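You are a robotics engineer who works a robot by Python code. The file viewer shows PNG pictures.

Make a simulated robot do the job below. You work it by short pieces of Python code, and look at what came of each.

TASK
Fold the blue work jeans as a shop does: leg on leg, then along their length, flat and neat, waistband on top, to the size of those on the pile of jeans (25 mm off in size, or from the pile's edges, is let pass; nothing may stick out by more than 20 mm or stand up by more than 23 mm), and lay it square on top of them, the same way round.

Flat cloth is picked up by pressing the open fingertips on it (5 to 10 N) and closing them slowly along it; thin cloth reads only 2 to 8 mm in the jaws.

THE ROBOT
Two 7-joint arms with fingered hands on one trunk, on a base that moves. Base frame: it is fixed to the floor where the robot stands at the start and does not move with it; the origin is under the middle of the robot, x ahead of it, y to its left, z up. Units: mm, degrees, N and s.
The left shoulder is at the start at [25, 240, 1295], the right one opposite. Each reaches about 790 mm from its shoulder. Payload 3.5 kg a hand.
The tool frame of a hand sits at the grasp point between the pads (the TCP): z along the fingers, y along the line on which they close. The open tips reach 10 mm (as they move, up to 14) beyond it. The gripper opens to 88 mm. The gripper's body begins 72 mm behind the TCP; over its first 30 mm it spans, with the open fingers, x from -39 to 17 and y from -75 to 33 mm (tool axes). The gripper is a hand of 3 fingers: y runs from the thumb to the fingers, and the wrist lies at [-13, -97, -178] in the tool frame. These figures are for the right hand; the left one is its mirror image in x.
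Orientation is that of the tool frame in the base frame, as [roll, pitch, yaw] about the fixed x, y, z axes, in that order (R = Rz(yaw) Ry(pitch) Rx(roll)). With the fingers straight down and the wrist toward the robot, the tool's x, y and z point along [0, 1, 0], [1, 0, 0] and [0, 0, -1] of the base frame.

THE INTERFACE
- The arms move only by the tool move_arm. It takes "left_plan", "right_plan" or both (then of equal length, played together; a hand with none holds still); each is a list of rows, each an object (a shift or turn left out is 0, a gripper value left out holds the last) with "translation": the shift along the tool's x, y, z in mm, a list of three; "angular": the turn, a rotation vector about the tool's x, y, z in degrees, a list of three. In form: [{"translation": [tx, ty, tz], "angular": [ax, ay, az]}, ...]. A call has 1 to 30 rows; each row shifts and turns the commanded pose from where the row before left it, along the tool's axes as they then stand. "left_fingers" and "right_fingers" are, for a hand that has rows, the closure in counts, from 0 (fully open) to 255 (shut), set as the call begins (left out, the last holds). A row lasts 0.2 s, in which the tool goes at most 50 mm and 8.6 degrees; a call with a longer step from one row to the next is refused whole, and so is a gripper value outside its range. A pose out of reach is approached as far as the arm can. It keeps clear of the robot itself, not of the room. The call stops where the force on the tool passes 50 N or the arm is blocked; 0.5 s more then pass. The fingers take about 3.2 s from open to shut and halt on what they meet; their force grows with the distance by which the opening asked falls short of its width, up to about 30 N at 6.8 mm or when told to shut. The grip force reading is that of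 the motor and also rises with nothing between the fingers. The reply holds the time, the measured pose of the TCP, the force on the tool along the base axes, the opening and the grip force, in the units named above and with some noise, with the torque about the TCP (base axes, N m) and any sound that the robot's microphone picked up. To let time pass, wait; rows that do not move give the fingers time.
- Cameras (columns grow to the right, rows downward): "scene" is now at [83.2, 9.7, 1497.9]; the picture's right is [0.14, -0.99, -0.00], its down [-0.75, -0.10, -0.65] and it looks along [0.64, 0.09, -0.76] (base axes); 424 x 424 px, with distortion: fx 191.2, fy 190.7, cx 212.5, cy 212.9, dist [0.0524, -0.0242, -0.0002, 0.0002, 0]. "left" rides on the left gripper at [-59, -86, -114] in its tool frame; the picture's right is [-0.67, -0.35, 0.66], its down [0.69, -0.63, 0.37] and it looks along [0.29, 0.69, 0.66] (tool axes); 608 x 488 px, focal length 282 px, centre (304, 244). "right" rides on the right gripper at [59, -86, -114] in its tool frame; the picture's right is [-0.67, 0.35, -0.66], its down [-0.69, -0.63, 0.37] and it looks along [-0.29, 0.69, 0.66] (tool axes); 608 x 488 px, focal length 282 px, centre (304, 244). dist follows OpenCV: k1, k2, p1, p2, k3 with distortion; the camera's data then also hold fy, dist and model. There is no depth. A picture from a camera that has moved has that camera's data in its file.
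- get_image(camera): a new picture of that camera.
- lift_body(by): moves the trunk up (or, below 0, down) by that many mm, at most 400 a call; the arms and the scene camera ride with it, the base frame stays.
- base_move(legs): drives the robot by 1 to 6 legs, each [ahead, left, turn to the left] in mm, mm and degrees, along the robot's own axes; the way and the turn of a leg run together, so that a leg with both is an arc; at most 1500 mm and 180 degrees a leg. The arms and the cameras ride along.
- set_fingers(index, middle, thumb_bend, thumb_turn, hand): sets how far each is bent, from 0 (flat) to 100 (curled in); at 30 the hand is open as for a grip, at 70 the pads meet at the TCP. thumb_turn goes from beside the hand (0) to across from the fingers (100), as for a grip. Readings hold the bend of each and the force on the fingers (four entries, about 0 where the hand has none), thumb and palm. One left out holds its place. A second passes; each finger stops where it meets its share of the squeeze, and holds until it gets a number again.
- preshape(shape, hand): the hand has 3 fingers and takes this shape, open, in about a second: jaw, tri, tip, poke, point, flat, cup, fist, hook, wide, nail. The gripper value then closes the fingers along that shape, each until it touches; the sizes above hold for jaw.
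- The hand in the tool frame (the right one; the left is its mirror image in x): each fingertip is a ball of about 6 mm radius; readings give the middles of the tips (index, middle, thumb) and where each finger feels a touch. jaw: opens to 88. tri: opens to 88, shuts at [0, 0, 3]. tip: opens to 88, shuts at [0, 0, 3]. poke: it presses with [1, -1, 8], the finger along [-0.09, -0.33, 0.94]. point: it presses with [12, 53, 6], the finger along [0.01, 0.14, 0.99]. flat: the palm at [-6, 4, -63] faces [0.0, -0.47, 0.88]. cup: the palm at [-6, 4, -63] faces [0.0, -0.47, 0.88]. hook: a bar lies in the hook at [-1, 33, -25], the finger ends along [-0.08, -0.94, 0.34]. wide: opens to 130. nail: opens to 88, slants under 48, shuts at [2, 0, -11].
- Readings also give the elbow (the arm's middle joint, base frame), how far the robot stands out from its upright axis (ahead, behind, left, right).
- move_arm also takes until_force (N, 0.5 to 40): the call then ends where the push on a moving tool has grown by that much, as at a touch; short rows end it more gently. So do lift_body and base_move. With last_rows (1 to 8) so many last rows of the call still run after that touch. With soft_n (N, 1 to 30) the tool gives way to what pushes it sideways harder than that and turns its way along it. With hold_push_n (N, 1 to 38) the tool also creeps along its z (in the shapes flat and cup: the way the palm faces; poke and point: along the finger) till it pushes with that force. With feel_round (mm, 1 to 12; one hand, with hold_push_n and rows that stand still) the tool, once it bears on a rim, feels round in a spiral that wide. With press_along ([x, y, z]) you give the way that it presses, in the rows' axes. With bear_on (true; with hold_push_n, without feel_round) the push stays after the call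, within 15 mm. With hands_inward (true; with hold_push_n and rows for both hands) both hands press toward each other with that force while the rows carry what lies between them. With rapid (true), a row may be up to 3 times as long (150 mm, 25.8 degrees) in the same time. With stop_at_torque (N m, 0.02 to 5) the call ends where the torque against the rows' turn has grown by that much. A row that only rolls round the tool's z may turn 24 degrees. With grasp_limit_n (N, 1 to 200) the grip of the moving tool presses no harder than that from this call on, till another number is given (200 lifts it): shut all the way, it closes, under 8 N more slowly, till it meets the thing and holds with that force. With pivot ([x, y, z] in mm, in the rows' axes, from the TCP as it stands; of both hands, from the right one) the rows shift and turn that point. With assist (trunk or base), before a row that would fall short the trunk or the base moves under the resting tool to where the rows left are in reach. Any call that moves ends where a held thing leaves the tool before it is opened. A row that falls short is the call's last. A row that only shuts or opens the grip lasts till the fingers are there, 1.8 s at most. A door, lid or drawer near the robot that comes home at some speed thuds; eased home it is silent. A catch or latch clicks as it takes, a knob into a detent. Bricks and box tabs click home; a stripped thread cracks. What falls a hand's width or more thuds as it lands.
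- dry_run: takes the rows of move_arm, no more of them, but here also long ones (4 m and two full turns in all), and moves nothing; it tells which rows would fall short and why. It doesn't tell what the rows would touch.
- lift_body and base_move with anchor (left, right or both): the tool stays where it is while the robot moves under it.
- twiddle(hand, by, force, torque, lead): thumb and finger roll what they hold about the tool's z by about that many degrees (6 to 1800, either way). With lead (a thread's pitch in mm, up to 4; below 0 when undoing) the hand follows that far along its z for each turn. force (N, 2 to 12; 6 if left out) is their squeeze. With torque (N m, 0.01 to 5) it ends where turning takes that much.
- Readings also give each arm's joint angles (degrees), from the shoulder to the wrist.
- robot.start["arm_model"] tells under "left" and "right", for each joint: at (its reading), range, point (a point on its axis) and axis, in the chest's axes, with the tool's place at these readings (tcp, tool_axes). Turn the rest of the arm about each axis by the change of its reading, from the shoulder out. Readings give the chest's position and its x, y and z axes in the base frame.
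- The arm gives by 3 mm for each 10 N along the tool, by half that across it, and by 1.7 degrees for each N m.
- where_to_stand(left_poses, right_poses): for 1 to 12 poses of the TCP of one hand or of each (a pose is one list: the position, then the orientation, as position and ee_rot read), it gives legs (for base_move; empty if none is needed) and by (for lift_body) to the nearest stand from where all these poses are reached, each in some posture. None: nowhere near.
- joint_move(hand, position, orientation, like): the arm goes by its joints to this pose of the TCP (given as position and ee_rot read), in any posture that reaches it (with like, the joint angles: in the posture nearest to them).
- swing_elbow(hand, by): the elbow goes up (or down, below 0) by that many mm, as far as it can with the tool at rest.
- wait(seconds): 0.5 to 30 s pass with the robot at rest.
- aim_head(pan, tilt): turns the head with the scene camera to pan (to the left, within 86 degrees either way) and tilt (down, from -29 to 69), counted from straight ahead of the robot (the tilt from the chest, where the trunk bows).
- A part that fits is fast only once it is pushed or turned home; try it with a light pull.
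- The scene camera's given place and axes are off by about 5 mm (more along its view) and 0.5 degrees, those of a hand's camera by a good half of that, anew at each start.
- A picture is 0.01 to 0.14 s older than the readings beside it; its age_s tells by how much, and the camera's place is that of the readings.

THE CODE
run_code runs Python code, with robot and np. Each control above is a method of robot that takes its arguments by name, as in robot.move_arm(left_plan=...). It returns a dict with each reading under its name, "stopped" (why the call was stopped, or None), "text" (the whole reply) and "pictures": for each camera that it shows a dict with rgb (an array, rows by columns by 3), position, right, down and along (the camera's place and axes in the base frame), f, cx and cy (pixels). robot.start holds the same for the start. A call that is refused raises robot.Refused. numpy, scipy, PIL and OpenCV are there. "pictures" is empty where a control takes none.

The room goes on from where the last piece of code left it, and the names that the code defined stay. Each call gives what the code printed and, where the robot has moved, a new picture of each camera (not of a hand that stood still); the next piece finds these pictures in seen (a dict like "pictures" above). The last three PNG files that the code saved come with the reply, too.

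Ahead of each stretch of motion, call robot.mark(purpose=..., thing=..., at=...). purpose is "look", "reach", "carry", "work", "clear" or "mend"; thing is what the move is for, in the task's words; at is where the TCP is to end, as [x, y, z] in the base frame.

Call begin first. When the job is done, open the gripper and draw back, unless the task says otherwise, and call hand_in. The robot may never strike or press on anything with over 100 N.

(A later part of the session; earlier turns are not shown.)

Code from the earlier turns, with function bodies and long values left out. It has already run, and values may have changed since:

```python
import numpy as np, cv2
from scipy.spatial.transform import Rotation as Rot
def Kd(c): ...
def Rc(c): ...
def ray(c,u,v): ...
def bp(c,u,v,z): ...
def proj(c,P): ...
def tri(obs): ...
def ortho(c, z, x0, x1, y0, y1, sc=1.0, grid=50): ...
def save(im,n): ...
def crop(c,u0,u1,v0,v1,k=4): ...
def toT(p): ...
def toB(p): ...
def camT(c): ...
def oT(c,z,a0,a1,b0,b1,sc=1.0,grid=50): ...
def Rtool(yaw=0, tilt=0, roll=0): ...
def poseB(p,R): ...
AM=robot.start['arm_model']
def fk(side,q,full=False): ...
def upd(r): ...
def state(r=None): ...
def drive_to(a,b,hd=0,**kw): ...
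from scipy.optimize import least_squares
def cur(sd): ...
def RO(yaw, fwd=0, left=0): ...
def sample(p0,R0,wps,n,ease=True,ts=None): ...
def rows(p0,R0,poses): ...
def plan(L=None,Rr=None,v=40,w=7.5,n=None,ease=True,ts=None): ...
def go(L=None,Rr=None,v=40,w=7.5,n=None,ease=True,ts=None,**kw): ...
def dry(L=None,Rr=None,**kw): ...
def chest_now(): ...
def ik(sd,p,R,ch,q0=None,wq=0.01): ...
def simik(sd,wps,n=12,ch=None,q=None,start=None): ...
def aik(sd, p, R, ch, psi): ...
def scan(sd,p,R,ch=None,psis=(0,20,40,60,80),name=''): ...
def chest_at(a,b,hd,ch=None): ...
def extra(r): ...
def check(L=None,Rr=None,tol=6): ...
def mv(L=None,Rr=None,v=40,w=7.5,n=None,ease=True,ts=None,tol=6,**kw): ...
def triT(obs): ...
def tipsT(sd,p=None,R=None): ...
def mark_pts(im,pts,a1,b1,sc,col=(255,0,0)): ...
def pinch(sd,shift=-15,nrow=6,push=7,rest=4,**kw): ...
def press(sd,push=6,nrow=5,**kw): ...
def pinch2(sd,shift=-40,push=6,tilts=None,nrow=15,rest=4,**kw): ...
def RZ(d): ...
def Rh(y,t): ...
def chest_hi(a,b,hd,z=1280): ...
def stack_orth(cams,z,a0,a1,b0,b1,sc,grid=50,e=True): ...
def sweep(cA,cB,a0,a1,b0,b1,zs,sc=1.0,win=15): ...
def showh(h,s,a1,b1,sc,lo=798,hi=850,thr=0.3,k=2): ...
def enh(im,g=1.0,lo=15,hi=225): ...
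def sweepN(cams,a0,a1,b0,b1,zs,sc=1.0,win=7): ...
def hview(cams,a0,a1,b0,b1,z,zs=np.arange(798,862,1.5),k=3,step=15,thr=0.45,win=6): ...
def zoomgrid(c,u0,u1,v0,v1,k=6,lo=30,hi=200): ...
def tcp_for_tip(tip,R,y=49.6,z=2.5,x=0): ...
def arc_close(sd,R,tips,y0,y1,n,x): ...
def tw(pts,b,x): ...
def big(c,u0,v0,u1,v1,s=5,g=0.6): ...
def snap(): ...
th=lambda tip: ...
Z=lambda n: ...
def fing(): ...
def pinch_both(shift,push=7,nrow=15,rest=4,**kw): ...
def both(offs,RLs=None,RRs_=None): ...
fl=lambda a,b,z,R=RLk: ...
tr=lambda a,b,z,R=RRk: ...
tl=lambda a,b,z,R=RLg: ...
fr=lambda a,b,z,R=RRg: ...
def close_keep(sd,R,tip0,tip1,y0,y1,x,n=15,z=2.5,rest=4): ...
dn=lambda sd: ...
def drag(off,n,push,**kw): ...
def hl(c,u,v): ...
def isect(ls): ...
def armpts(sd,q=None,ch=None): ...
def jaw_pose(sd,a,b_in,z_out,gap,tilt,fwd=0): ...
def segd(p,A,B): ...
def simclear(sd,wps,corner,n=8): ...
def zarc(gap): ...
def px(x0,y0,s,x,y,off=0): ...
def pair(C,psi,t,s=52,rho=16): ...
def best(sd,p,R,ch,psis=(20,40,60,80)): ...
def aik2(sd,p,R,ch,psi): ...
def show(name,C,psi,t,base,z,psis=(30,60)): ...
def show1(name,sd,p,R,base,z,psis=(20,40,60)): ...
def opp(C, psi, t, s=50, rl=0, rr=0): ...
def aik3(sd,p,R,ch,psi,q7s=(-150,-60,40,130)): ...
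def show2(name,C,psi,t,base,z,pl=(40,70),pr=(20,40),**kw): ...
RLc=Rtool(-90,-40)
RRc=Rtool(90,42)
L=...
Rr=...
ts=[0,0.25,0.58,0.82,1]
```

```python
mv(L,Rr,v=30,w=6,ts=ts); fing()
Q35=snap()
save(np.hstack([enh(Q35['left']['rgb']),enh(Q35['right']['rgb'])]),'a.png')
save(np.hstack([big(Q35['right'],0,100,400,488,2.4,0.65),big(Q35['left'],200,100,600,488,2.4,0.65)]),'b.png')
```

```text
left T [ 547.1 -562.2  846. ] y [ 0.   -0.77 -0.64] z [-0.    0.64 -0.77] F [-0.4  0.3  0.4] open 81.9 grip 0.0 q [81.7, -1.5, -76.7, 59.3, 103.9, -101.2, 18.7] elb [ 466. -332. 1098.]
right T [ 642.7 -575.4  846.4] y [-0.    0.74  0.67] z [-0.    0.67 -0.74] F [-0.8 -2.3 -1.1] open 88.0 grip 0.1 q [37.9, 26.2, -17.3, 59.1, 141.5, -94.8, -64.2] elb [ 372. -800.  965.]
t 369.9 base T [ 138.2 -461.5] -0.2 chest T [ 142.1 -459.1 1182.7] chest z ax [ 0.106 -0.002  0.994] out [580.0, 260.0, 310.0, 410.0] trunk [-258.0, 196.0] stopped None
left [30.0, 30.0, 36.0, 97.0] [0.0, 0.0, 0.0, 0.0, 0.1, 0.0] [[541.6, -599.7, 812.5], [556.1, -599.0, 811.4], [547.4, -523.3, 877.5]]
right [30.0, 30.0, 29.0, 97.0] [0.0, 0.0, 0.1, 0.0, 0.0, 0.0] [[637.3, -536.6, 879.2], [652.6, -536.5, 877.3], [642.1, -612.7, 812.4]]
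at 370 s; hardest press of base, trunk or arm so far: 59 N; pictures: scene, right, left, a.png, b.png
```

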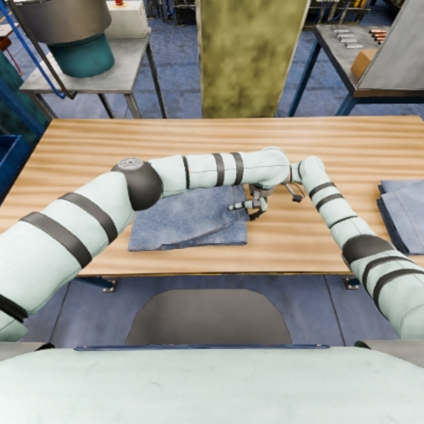

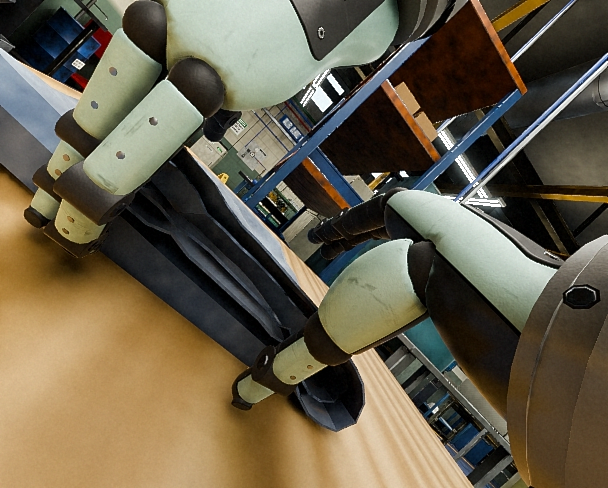

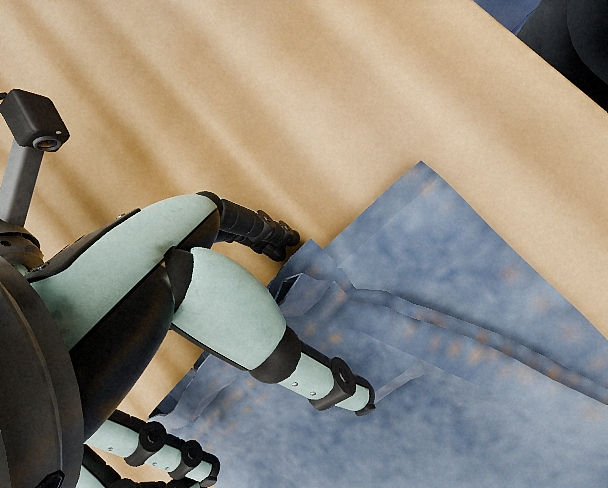

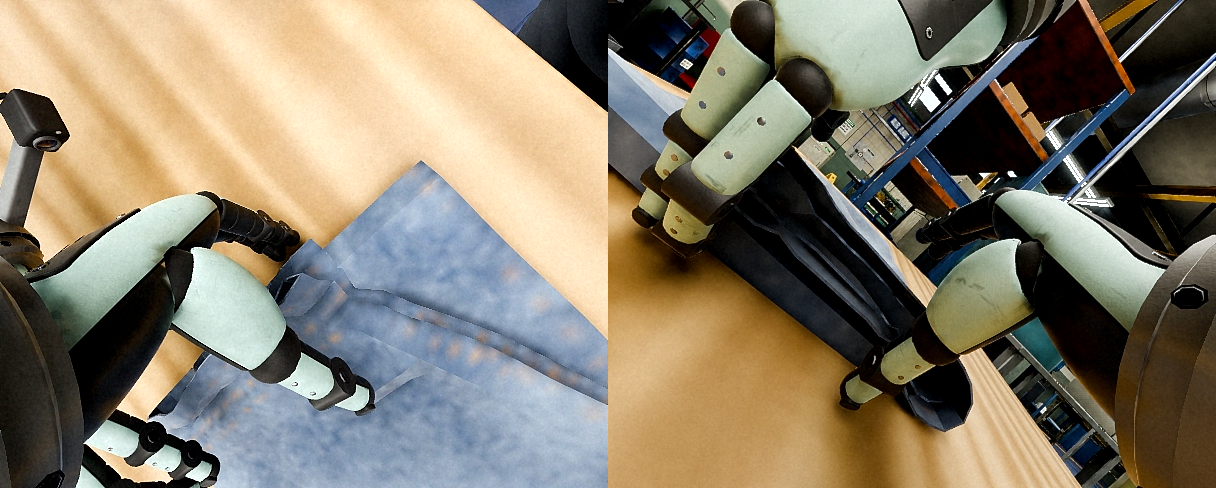

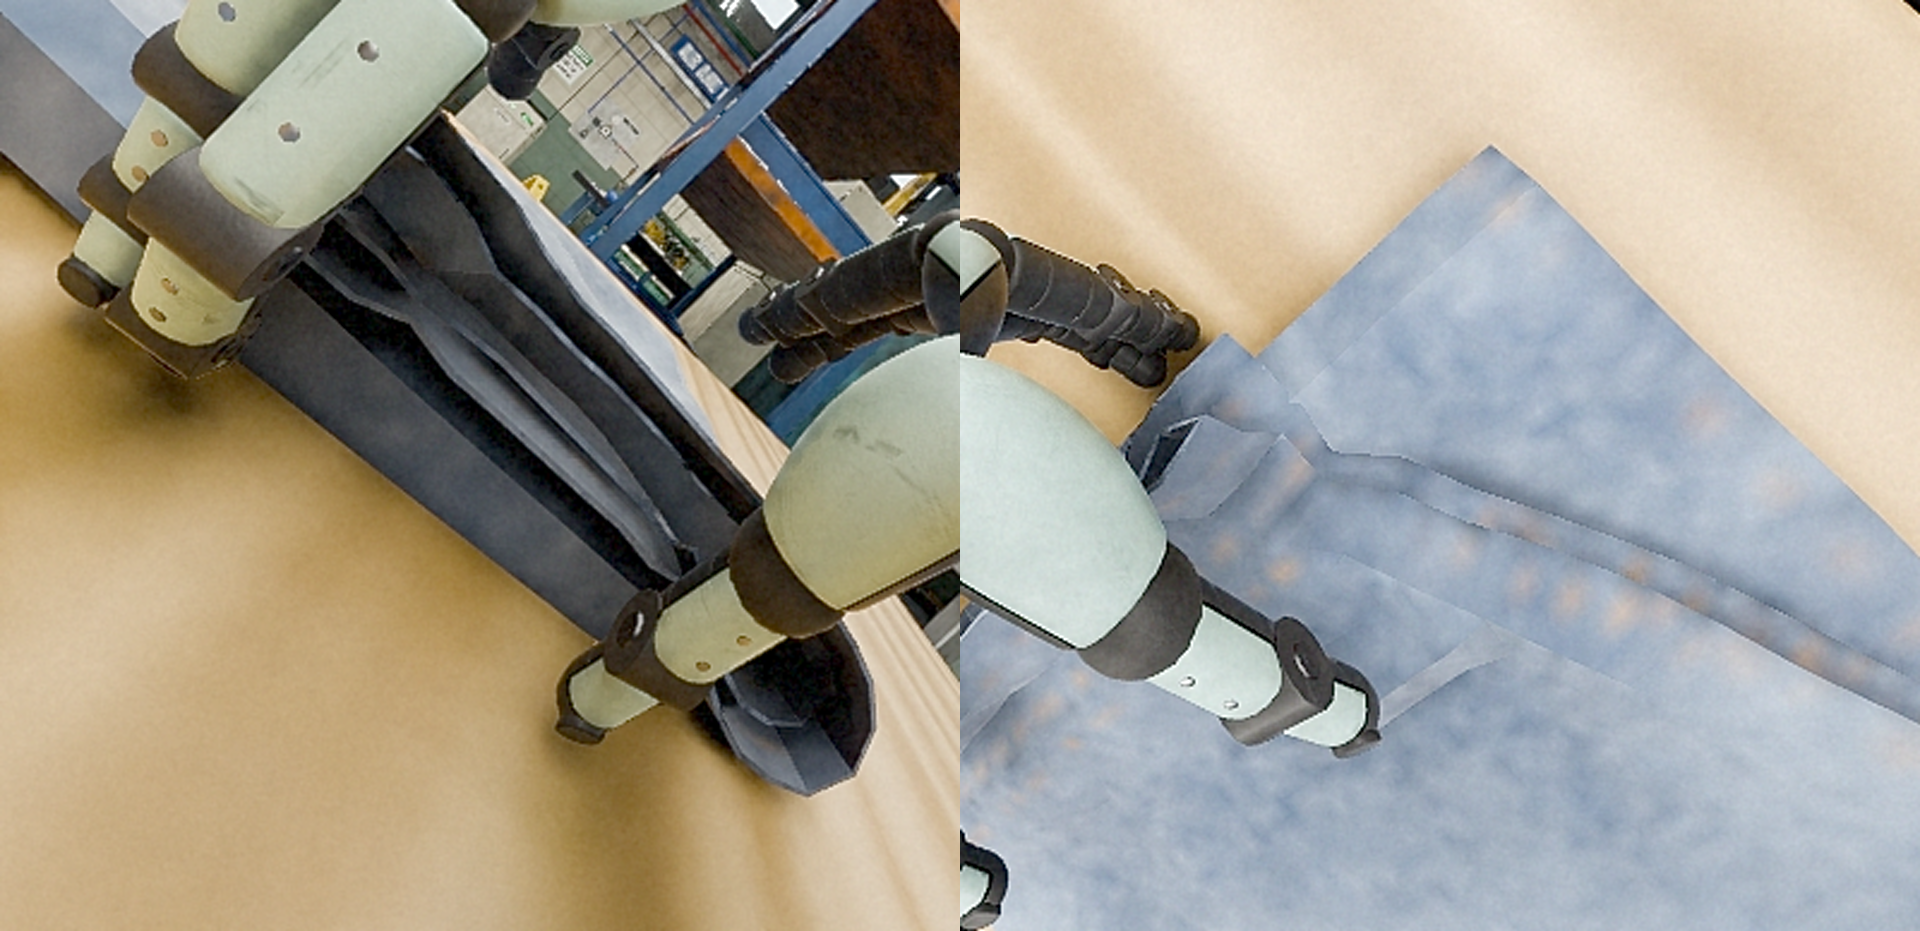

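```python
def vplane(c,o,u,s0,s1,z0,z1,sc=4,grid=10,g=0.55):
    # vertical plane through o (a,b) along unit u; s along u
    c=camT(c); ss=np.arange(s0,s1,np.sign(s1-s0)/sc); zz=np.arange(z1,z0,-1./sc); S_,Z_=np.meshgrid(ss,zz)
    P=np.stack([o[0]+u[0]*S_.ravel(),o[1]+u[1]*S_.ravel(),Z_.ravel()],1)
    uv=proj(c,P).reshape(*S_.shape,2).astype(np.float32)
    im=cv2.remap(c['rgb'],uv[...,0],uv[...,1],cv2.INTER_CUBIC); im=np.ascontiguousarray(((im/255.)**g*255).astype(np.uint8)); ov=im.copy()
    for z in range(int(z0),int(z1),grid): cv2.line(ov,(0,int((z1-z)*sc)),(im.shape[1],int((z1-z)*sc)),(255,255,0),1)
    for s in range(int(min(s0,s1)),int(max(s0,s1)),2*grid): cv2.line(ov,(int(abs(s-s0)*sc),0),(int(abs(s-s0)*sc),im.shape[0]),(255,255,0),1)
    im=cv2.addWeighted(ov,0.25,im,0.75,0)
    for z in range(int(z0),int(z1),2*grid): cv2.putText(im,str(z),(2,int((z1-z)*sc)-2),0,0.45,(255,0,0),1,cv2.LINE_AA)
    for s in range(int(min(s0,s1)),int(max(s0,s1)),4*grid): cv2.putText(im,str(s),(int(abs(s-s0)*sc)+2,12),0,0.45,(255,0,0),1,cv2.LINE_AA)
    return im
save(vplane(Q35['right'],(0,-578),(1,0),440,760,780,890,5),'a.png')
save(enh(oT(Q35['left'],822,430,700,-640,-400,3,20)),'b.png')
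```

```text
at 370 s; hardest press of base, trunk or arm so far: 59 N; pictures: a.png, b.png
```

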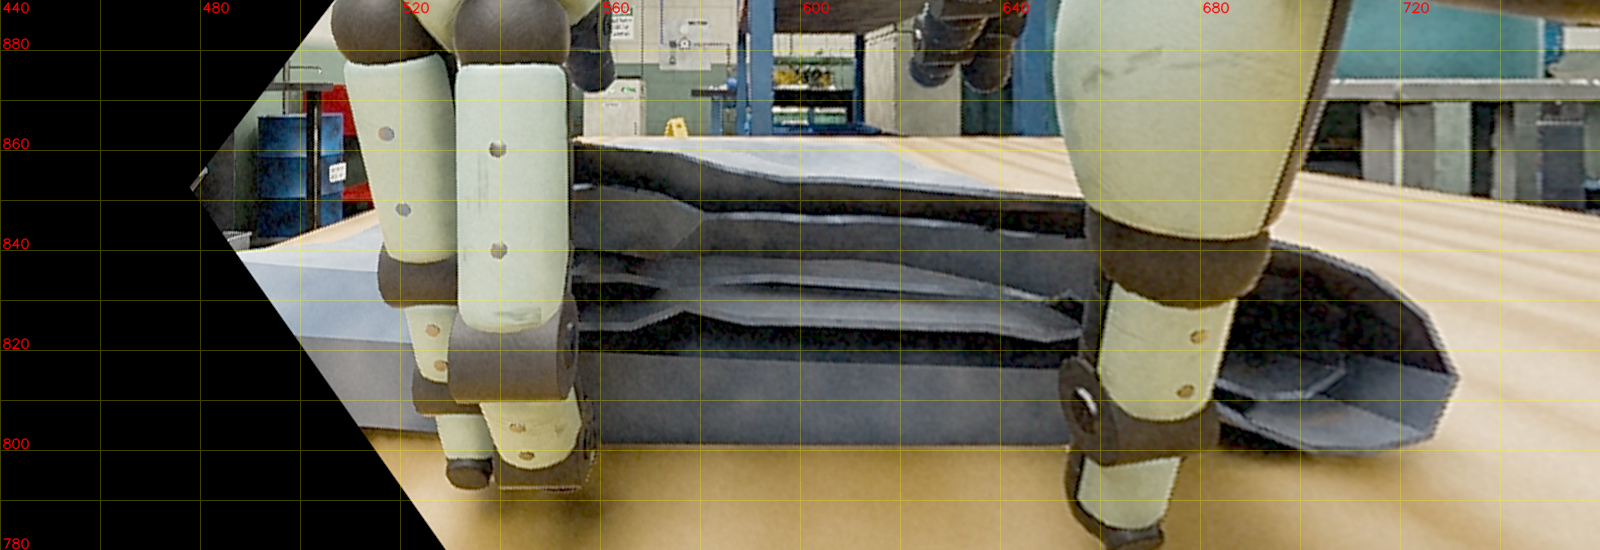

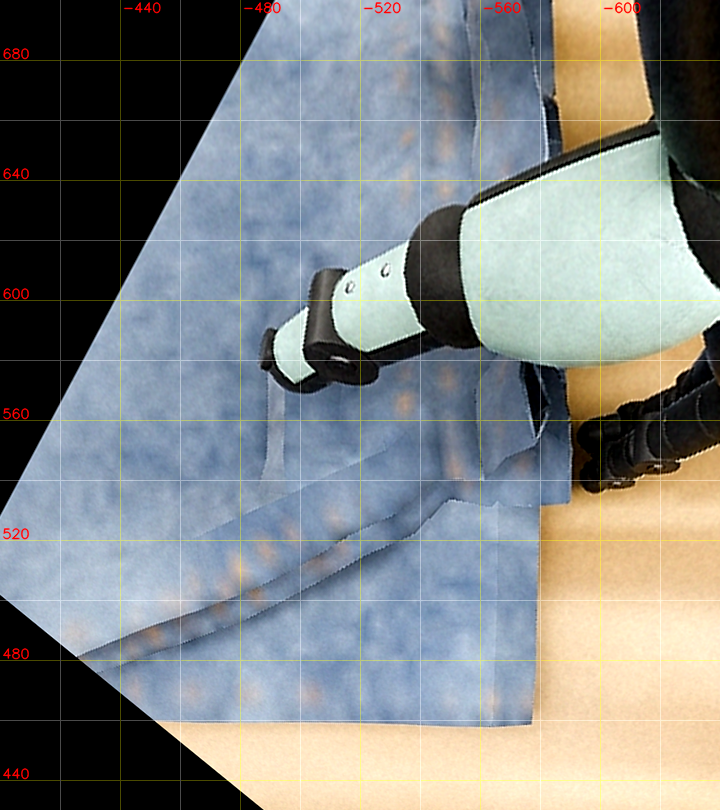

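```python
Q=snap()
print(Q.keys())
for k in Q: save(Q[k]['rgb'],f'q_{k}.png')
print(cur('left'),cur('right'))
print(tipsT('left'),tipsT('right'))
import inspect
```

```text
dict_keys(['scene', 'left', 'right'])
(array([ 547.07536886, -562.21640031,  846.        ]), array([[ 9.99992385e-01,  3.79900478e-03, -8.93500971e-04],
       [ 3.49064610e-03, -7.68274943e-01,  6.40110480e-01],
       [ 1.74532837e-03, -6.40108725e-01, -7.68282353e-01]])) (array([ 642.71551702, -575.4077634 ,  846.4       ]), array([[-9.99987815e-01, -2.66975700e-04, -4.92928698e-03],
       [-3.49063015e-03,  7.44315149e-01,  6.67819418e-01],
       [ 3.49065142e-03,  6.67828487e-01, -7.44307012e-01]]))
[[ 541.56451401 -599.65150028  812.47368542]
 [ 556.06409119 -598.98640832  811.44903211]
 [ 547.38440947 -523.276003    877.53252212]] [[ 637.29462653 -536.61367411  879.22807613]
 [ 652.58736654 -536.45171652  877.25681446]
 [ 642.12703489 -612.73064503  812.379033  ]]
at 372 s; hardest press of base, trunk or arm so far: 59 N; pictures: q_scene.png, q_left.png, q_right.png
```

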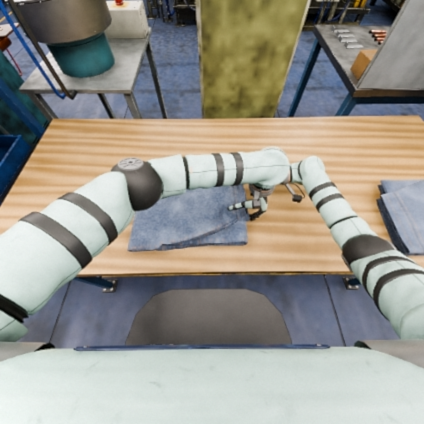

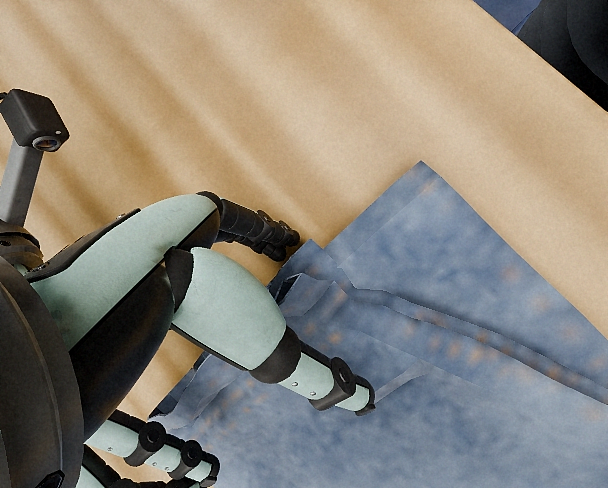

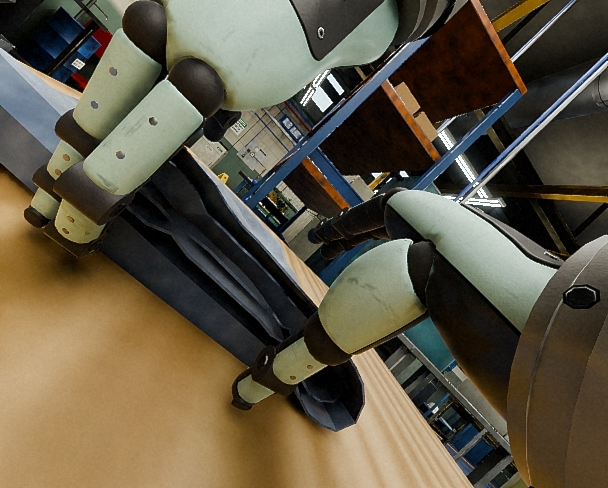

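```python
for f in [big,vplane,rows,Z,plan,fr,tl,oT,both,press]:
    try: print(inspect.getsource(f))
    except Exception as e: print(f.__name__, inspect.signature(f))
im=big(Q['right'],0,100,400,460,3,0.6)
print(type(im))
save(im,'r_big.png')
```

```text
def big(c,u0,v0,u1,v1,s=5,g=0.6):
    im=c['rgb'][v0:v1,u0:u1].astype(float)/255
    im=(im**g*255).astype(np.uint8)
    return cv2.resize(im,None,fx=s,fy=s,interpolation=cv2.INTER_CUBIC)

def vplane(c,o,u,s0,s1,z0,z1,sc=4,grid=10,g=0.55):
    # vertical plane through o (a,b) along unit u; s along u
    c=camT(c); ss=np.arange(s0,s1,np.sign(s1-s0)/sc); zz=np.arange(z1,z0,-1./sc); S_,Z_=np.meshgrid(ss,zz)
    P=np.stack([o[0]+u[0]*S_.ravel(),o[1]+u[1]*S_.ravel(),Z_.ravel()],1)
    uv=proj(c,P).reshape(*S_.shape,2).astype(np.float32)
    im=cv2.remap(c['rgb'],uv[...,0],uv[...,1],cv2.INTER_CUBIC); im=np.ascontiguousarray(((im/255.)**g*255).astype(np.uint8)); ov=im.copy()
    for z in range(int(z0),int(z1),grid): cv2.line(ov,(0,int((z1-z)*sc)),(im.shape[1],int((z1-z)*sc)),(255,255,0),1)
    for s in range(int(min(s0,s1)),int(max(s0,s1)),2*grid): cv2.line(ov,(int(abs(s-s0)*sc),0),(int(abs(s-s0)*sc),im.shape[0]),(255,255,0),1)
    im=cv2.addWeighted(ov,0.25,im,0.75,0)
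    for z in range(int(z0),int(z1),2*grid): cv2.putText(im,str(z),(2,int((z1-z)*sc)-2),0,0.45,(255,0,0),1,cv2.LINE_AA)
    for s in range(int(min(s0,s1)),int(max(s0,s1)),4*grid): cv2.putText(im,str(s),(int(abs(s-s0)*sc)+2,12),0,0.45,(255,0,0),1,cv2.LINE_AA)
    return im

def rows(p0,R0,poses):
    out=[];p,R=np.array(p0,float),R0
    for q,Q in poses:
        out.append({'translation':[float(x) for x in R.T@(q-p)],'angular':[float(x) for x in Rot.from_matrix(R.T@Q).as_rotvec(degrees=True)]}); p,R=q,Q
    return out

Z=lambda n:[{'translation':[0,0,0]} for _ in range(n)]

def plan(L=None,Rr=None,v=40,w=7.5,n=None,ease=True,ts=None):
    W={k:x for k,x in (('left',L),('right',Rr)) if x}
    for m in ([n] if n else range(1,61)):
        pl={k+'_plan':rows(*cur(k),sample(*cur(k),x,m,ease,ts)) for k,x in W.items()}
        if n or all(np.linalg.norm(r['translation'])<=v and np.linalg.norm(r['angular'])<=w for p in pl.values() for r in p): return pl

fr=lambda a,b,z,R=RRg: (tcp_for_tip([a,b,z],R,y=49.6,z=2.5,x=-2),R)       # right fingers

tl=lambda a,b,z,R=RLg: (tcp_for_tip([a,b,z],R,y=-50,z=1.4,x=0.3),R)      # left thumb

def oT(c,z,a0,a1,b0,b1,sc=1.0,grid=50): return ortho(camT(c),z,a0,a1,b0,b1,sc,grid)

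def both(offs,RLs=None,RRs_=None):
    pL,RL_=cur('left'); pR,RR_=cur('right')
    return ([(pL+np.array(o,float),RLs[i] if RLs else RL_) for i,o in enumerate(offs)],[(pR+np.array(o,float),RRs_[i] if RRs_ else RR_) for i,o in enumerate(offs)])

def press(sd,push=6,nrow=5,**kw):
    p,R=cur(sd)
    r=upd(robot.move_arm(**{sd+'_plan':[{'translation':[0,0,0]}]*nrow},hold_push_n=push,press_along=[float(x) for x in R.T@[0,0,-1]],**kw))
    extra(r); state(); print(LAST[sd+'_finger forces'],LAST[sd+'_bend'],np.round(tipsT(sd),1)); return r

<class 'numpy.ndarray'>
at 372 s; hardest press of base, trunk or arm so far: 59 N; pictures: r_big.png
```

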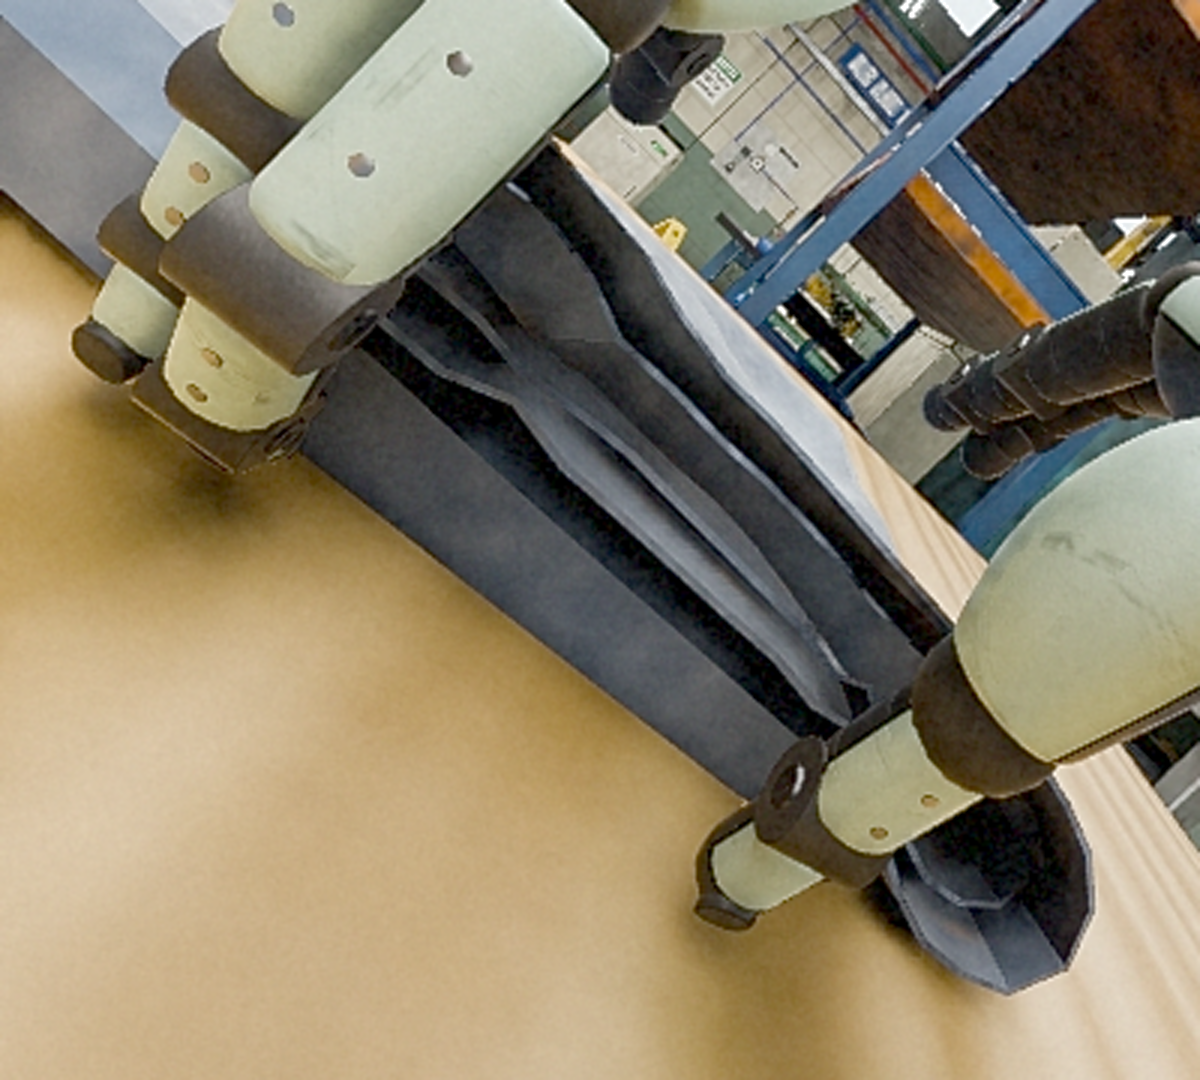

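```python
pe=fl(549,-563,832,RLc)[0]
robot.mark(purpose='reach',thing='waistband end of the folded blue jeans',at=[float(x) for x in toB(pe)])
L=[fl(549,-585,810.5,RLc),fl(549,-574,811,RLc),fl(549,-568,819,RLc),fl(549,-564,832,RLc)]
Rr=[tr(642,-607,810,RRc),tr(642,-603,809,RRc),tr(642,-600,808.5,RRc),tr(642,-598,808.3,RRc)]
r=mv(L,Rr,n=12)
print(np.round(tipsT('left'),1),np.round(tipsT('right'),1))
Q=snap()
save(big(Q['right'],0,100,400,460,3,0.6),'r_big.png')
save(big(Q['left'],130,130,480,480,3,0.7),'l_big.png')
```

```text
left T [ 545.7 -527.7  866.2] y [-0.   -0.76 -0.64] z [ 0.    0.64 -0.76] F [ 0.4  0.2 -0.6] open 78.6 grip 0.2 q [82.1, 7.0, -76.9, 71.7, 107.0, -104.1, 23.6] elb [ 483. -292. 1109.]
right T [ 642.8 -562.3  842.5] y [-0.01  0.74  0.67] z [-0.    0.67 -0.74] F [ 0.5 -1.6 -0.8] open 88.0 grip 0.1 q [37.9, 24.7, -17.5, 59.1, 139.8, -93.4, -65.2] elb [ 373. -793.  962.]
t 374.9 base T [ 138.2 -461.5] -0.2 chest T [ 142.2 -458.9 1182.7] chest z ax [ 0.106 -0.002  0.994] out [570.0, 260.0, 310.0, 400.0] trunk [-258.0, 196.0] stopped None
[[ 540.7 -563.4  833.6]
 [ 554.5 -564.4  831.4]
 [ 546.3 -489.   897.9]] [[ 637.1 -523.6  875.4]
 [ 652.4 -523.4  873.5]
 [ 642.5 -599.6  808.4]]
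at 375 s; hardest press of base, trunk or arm so far: 59 N; pictures: scene, right, left, r_big.png, l_big.png
```

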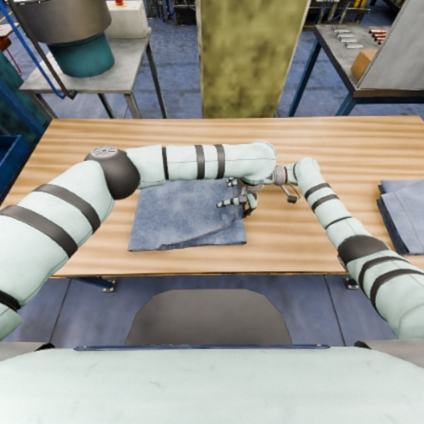

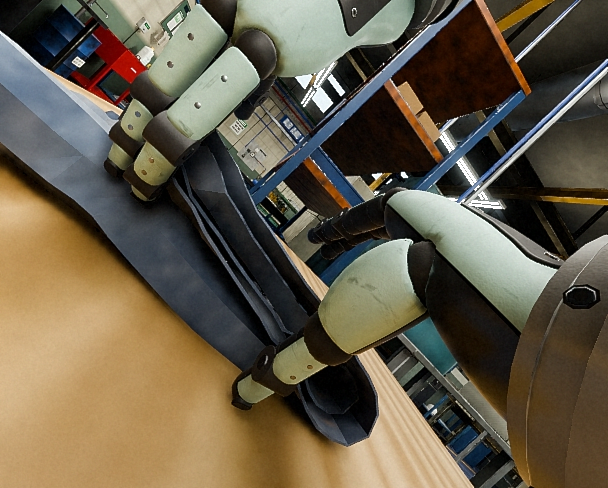

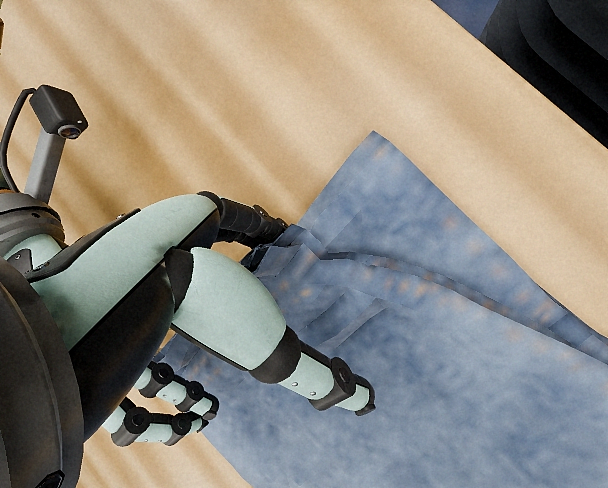

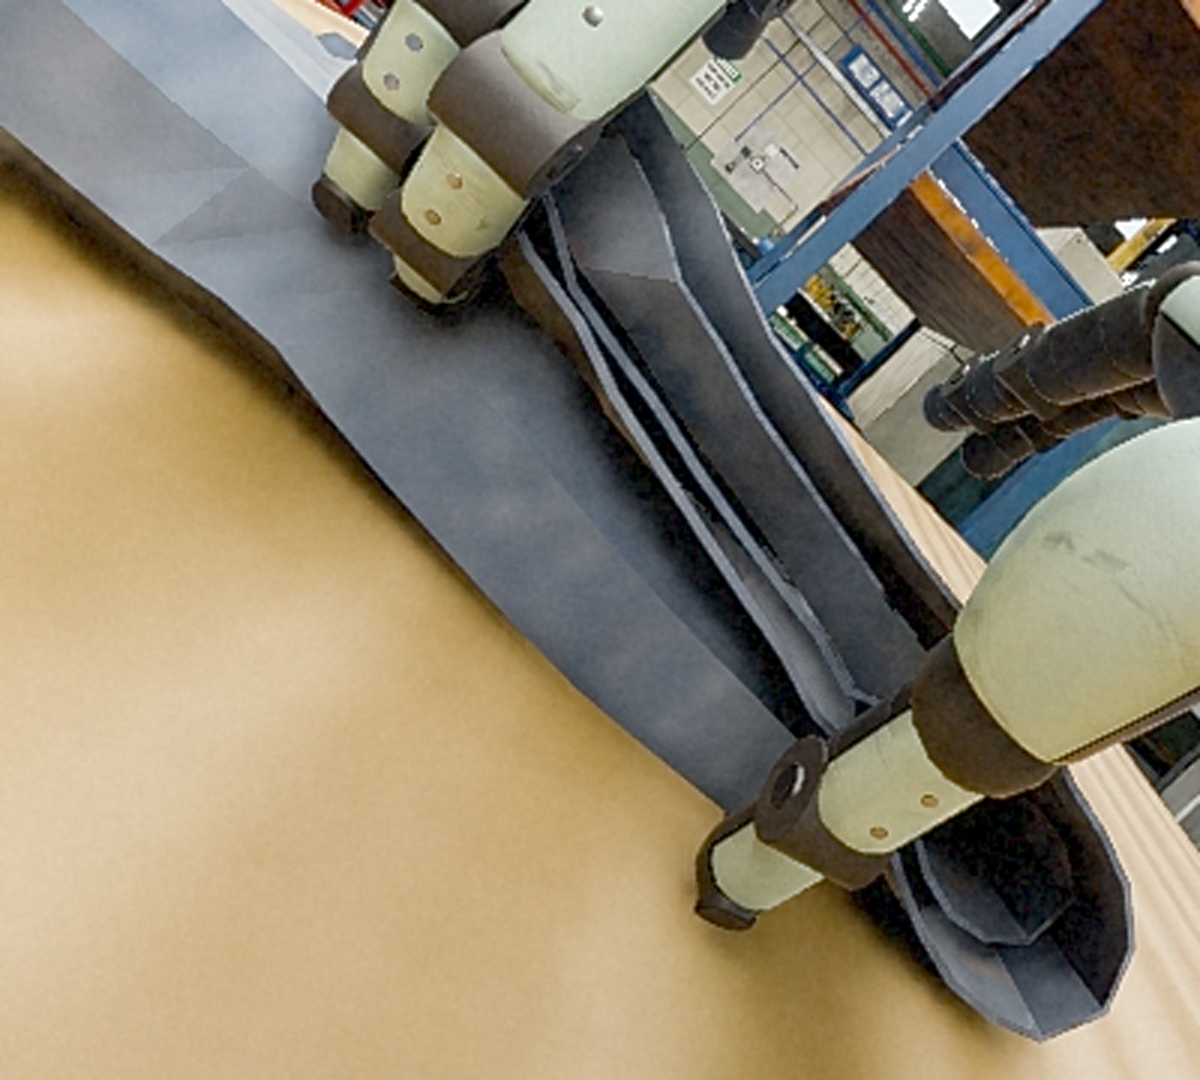

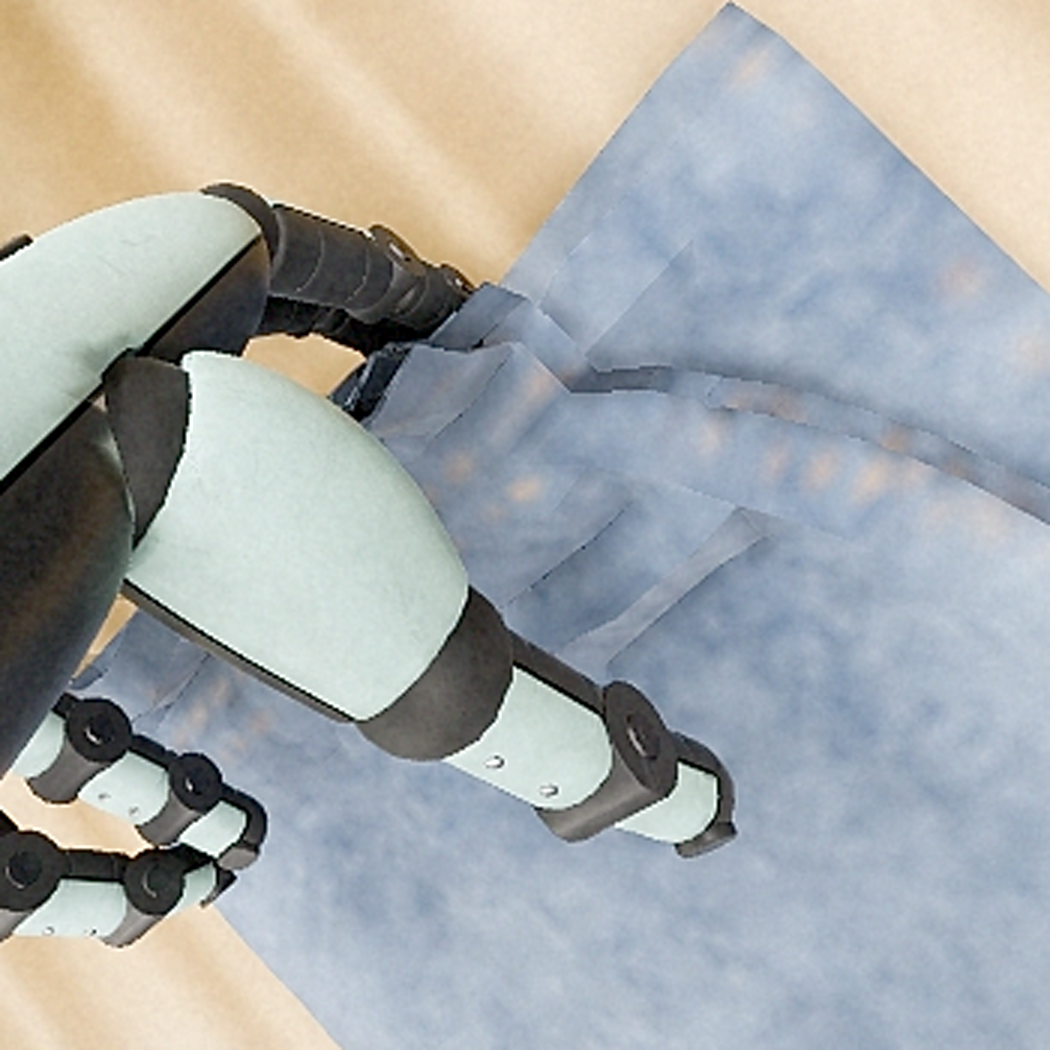

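```python
c=Q['right']
im=vplane(c,(0,-577),(1,0),480,720,790,890,sc=5)
save(im,'vp.png')
cT=camT(c); print(cT['position'])
# lower edge points and shadow edge points
for (u,v) in [(0,143),(52,181),(75,200),(93,216),(108,237),(140,277),(175,313),(193,330),(240,368)]:
    o=cT['position']; d=ray(cT,u,v); d=d[1] if isinstance(d,tuple) else d
    out=[]
    for b in (-570,-578,-584):
        t=(b-o[1])/d[1]; out.append(np.round(o+t*d))
    print((u,v),out, np.round(bp(cT,u,v,801)))
```

```text
[ 584.62812296 -702.86593163  869.        ]
(0, 143) [array([ 511., -570.,  809.]), array([ 515., -578.,  812.]), array([ 518., -584.,  815.])] [ 501. -553.  801.]
(52, 181) [array([ 531., -570.,  810.]), array([ 534., -578.,  814.]), array([ 537., -584.,  816.])] [ 523. -549.  801.]
(75, 200) [array([ 542., -570.,  810.]), array([ 544., -578.,  814.]), array([ 546., -584.,  816.])] [ 535. -550.  801.]
(93, 216) [array([ 550., -570.,  810.]), array([ 553., -578.,  813.]), array([ 554., -584.,  816.])] [ 546. -551.  801.]
(108, 237) [array([ 560., -570.,  807.]), array([ 562., -578.,  810.]), array([ 563., -584.,  813.])] [ 558. -558.  801.]
(140, 277) [array([ 581., -570.,  802.]), array([ 582., -578.,  806.]), array([ 582., -584.,  809.])] [ 581. -569.  801.]
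(175, 313) [array([ 604., -570.,  798.]), array([ 603., -578.,  803.]), array([ 602., -584.,  806.])] [ 603. -575.  801.]
(193, 330) [array([ 616., -570.,  797.]), array([ 614., -578.,  802.]), array([ 613., -584.,  805.])] [ 615. -577.  801.]
(240, 368) [array([ 648., -570.,  797.]), array([ 644., -578.,  801.]), array([ 642., -584.,  804.])] [ 644. -578.  801.]
at 375 s; hardest press of base, trunk or arm so far: 59 N; pictures: vp.png
```

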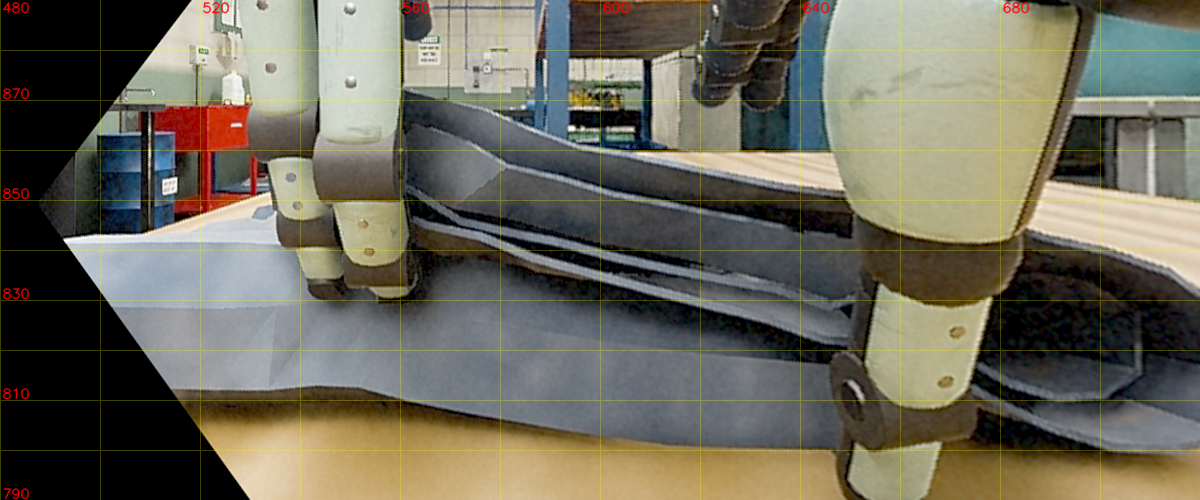

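```python
RRr=Rot.from_euler('y',20,degrees=True).as_matrix()@RRc
RRh=Rot.from_euler('y',12,degrees=True).as_matrix()@RRc
L=[fl(549,-559,839,RLc),fl(549,-555,848,RLc)]
Rr=[tr(620,-597,809,RRh),tr(593,-594,809,RRr)]
robot.mark(purpose='reach',thing='underside of the folded blue jeans',at=[float(x) for x in toB(Rr[-1][0])])
r=mv(L,Rr,n=8)
print(np.round(tipsT('left'),1),np.round(tipsT('right'),1))
Q=snap()
save(big(Q['right'],0,100,400,460,3,0.6),'r_big.png')
save(vplane(Q['right'],(0,-570),(1,0),480,720,790,890,sc=5),'vp.png')
```

```text
left T [ 546.3 -518.9  882. ] y [-0.   -0.76 -0.64] z [ 0.    0.64 -0.76] F [0.6 1.2 2. ] open 81.4 grip 0.0 q [83.4, 9.6, -76.5, 75.2, 109.3, -105.5, 25.2] elb [ 488. -281. 1119.]
right T [ 604.4 -557.4  842. ] y [0.23 0.74 0.63] z [-0.25  0.67 -0.7 ] F [ 0.4 -3.  -0.3] open 88.0 grip 0.0 q [35.0, 27.1, -22.1, 63.9, 143.6, -92.2, -46.2] elb [ 358. -805.  957.]
t 377.1 base T [ 138.2 -461.5] -0.2 chest T [ 142.  -458.9 1182.7] chest z ax [ 0.106 -0.002  0.994] out [560.0, 260.0, 300.0, 420.0] trunk [-258.0, 196.0] stopped None
[[ 541.3 -555.9  848. ]
 [ 555.1 -555.5  847.2]
 [ 546.9 -480.1  913.7]] [[ 610.8 -518.7  874.8]
 [ 624.5 -518.7  867.8]
 [ 591.9 -594.5  810.1]]
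at 377 s; hardest press of base, trunk or arm so far: 59 N; pictures: scene, right, left, r_big.png, vp.png
```

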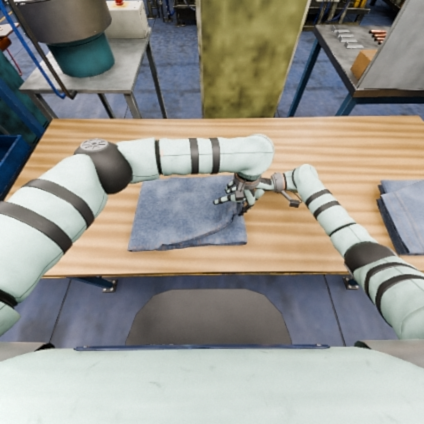

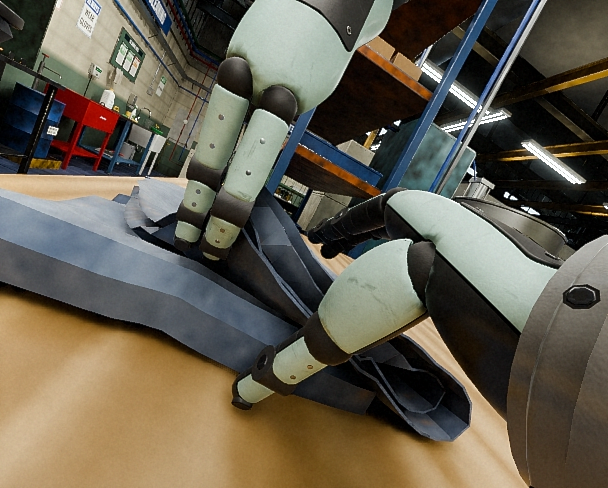

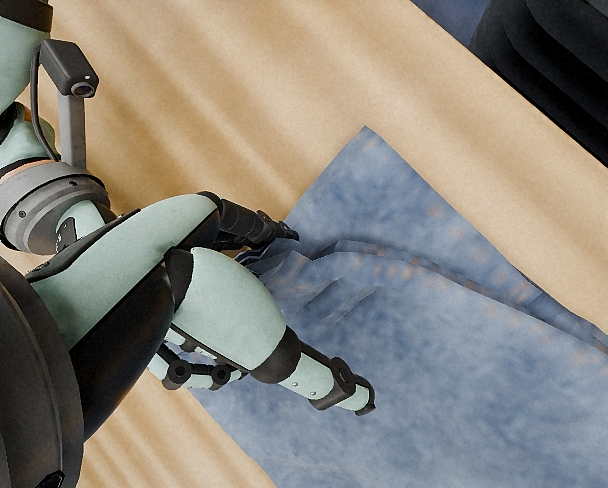

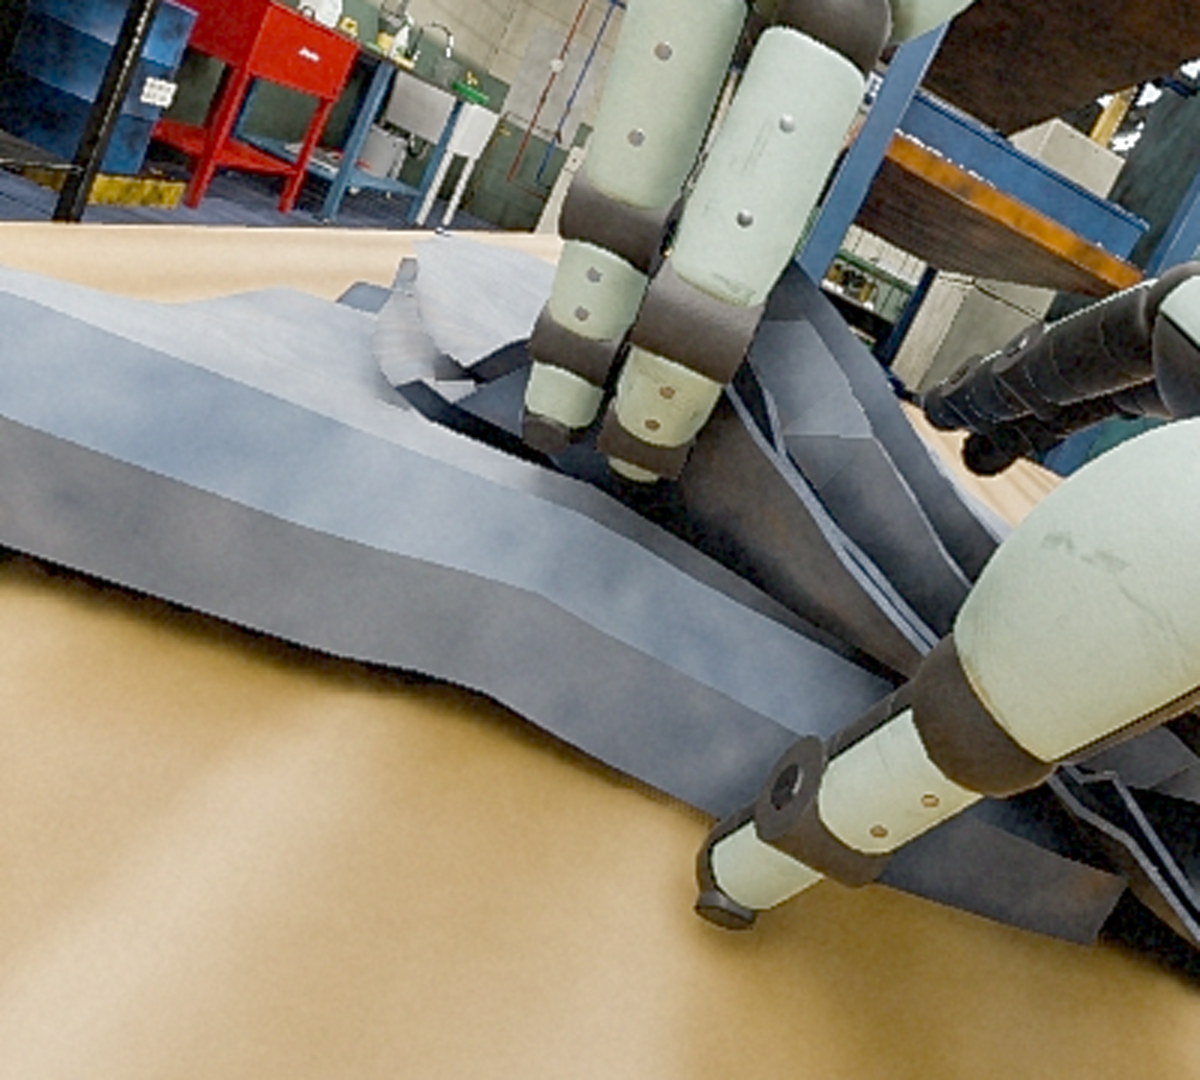

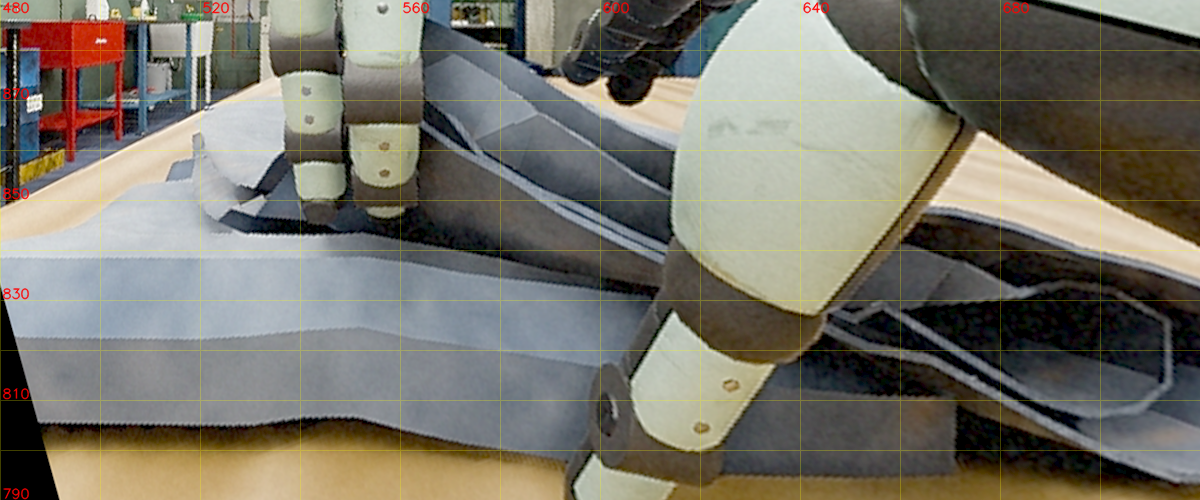

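```python
cR=camT(Q['right']); cL=camT(Q['left']); print(cR['position'],cL['position'])
save(big(Q['left'],230,90,450,310,5,0.8),'l_big.png')
save(big(Q['right'],0,230,260,400,5,0.55),'r_big.png')
save(oT(Q['left'],822,430,620,-480,-640,5,20) if False else oT(Q['left'],822,430,620,-640,-480,5,20),'o.png')
```

```text
[ 557.70969901 -697.22603339  886.5       ] [ 487.09107164 -527.53363677 1024.2       ]
at 377 s; hardest press of base, trunk or arm so far: 59 N; pictures: l_big.png, r_big.png, o.png
```

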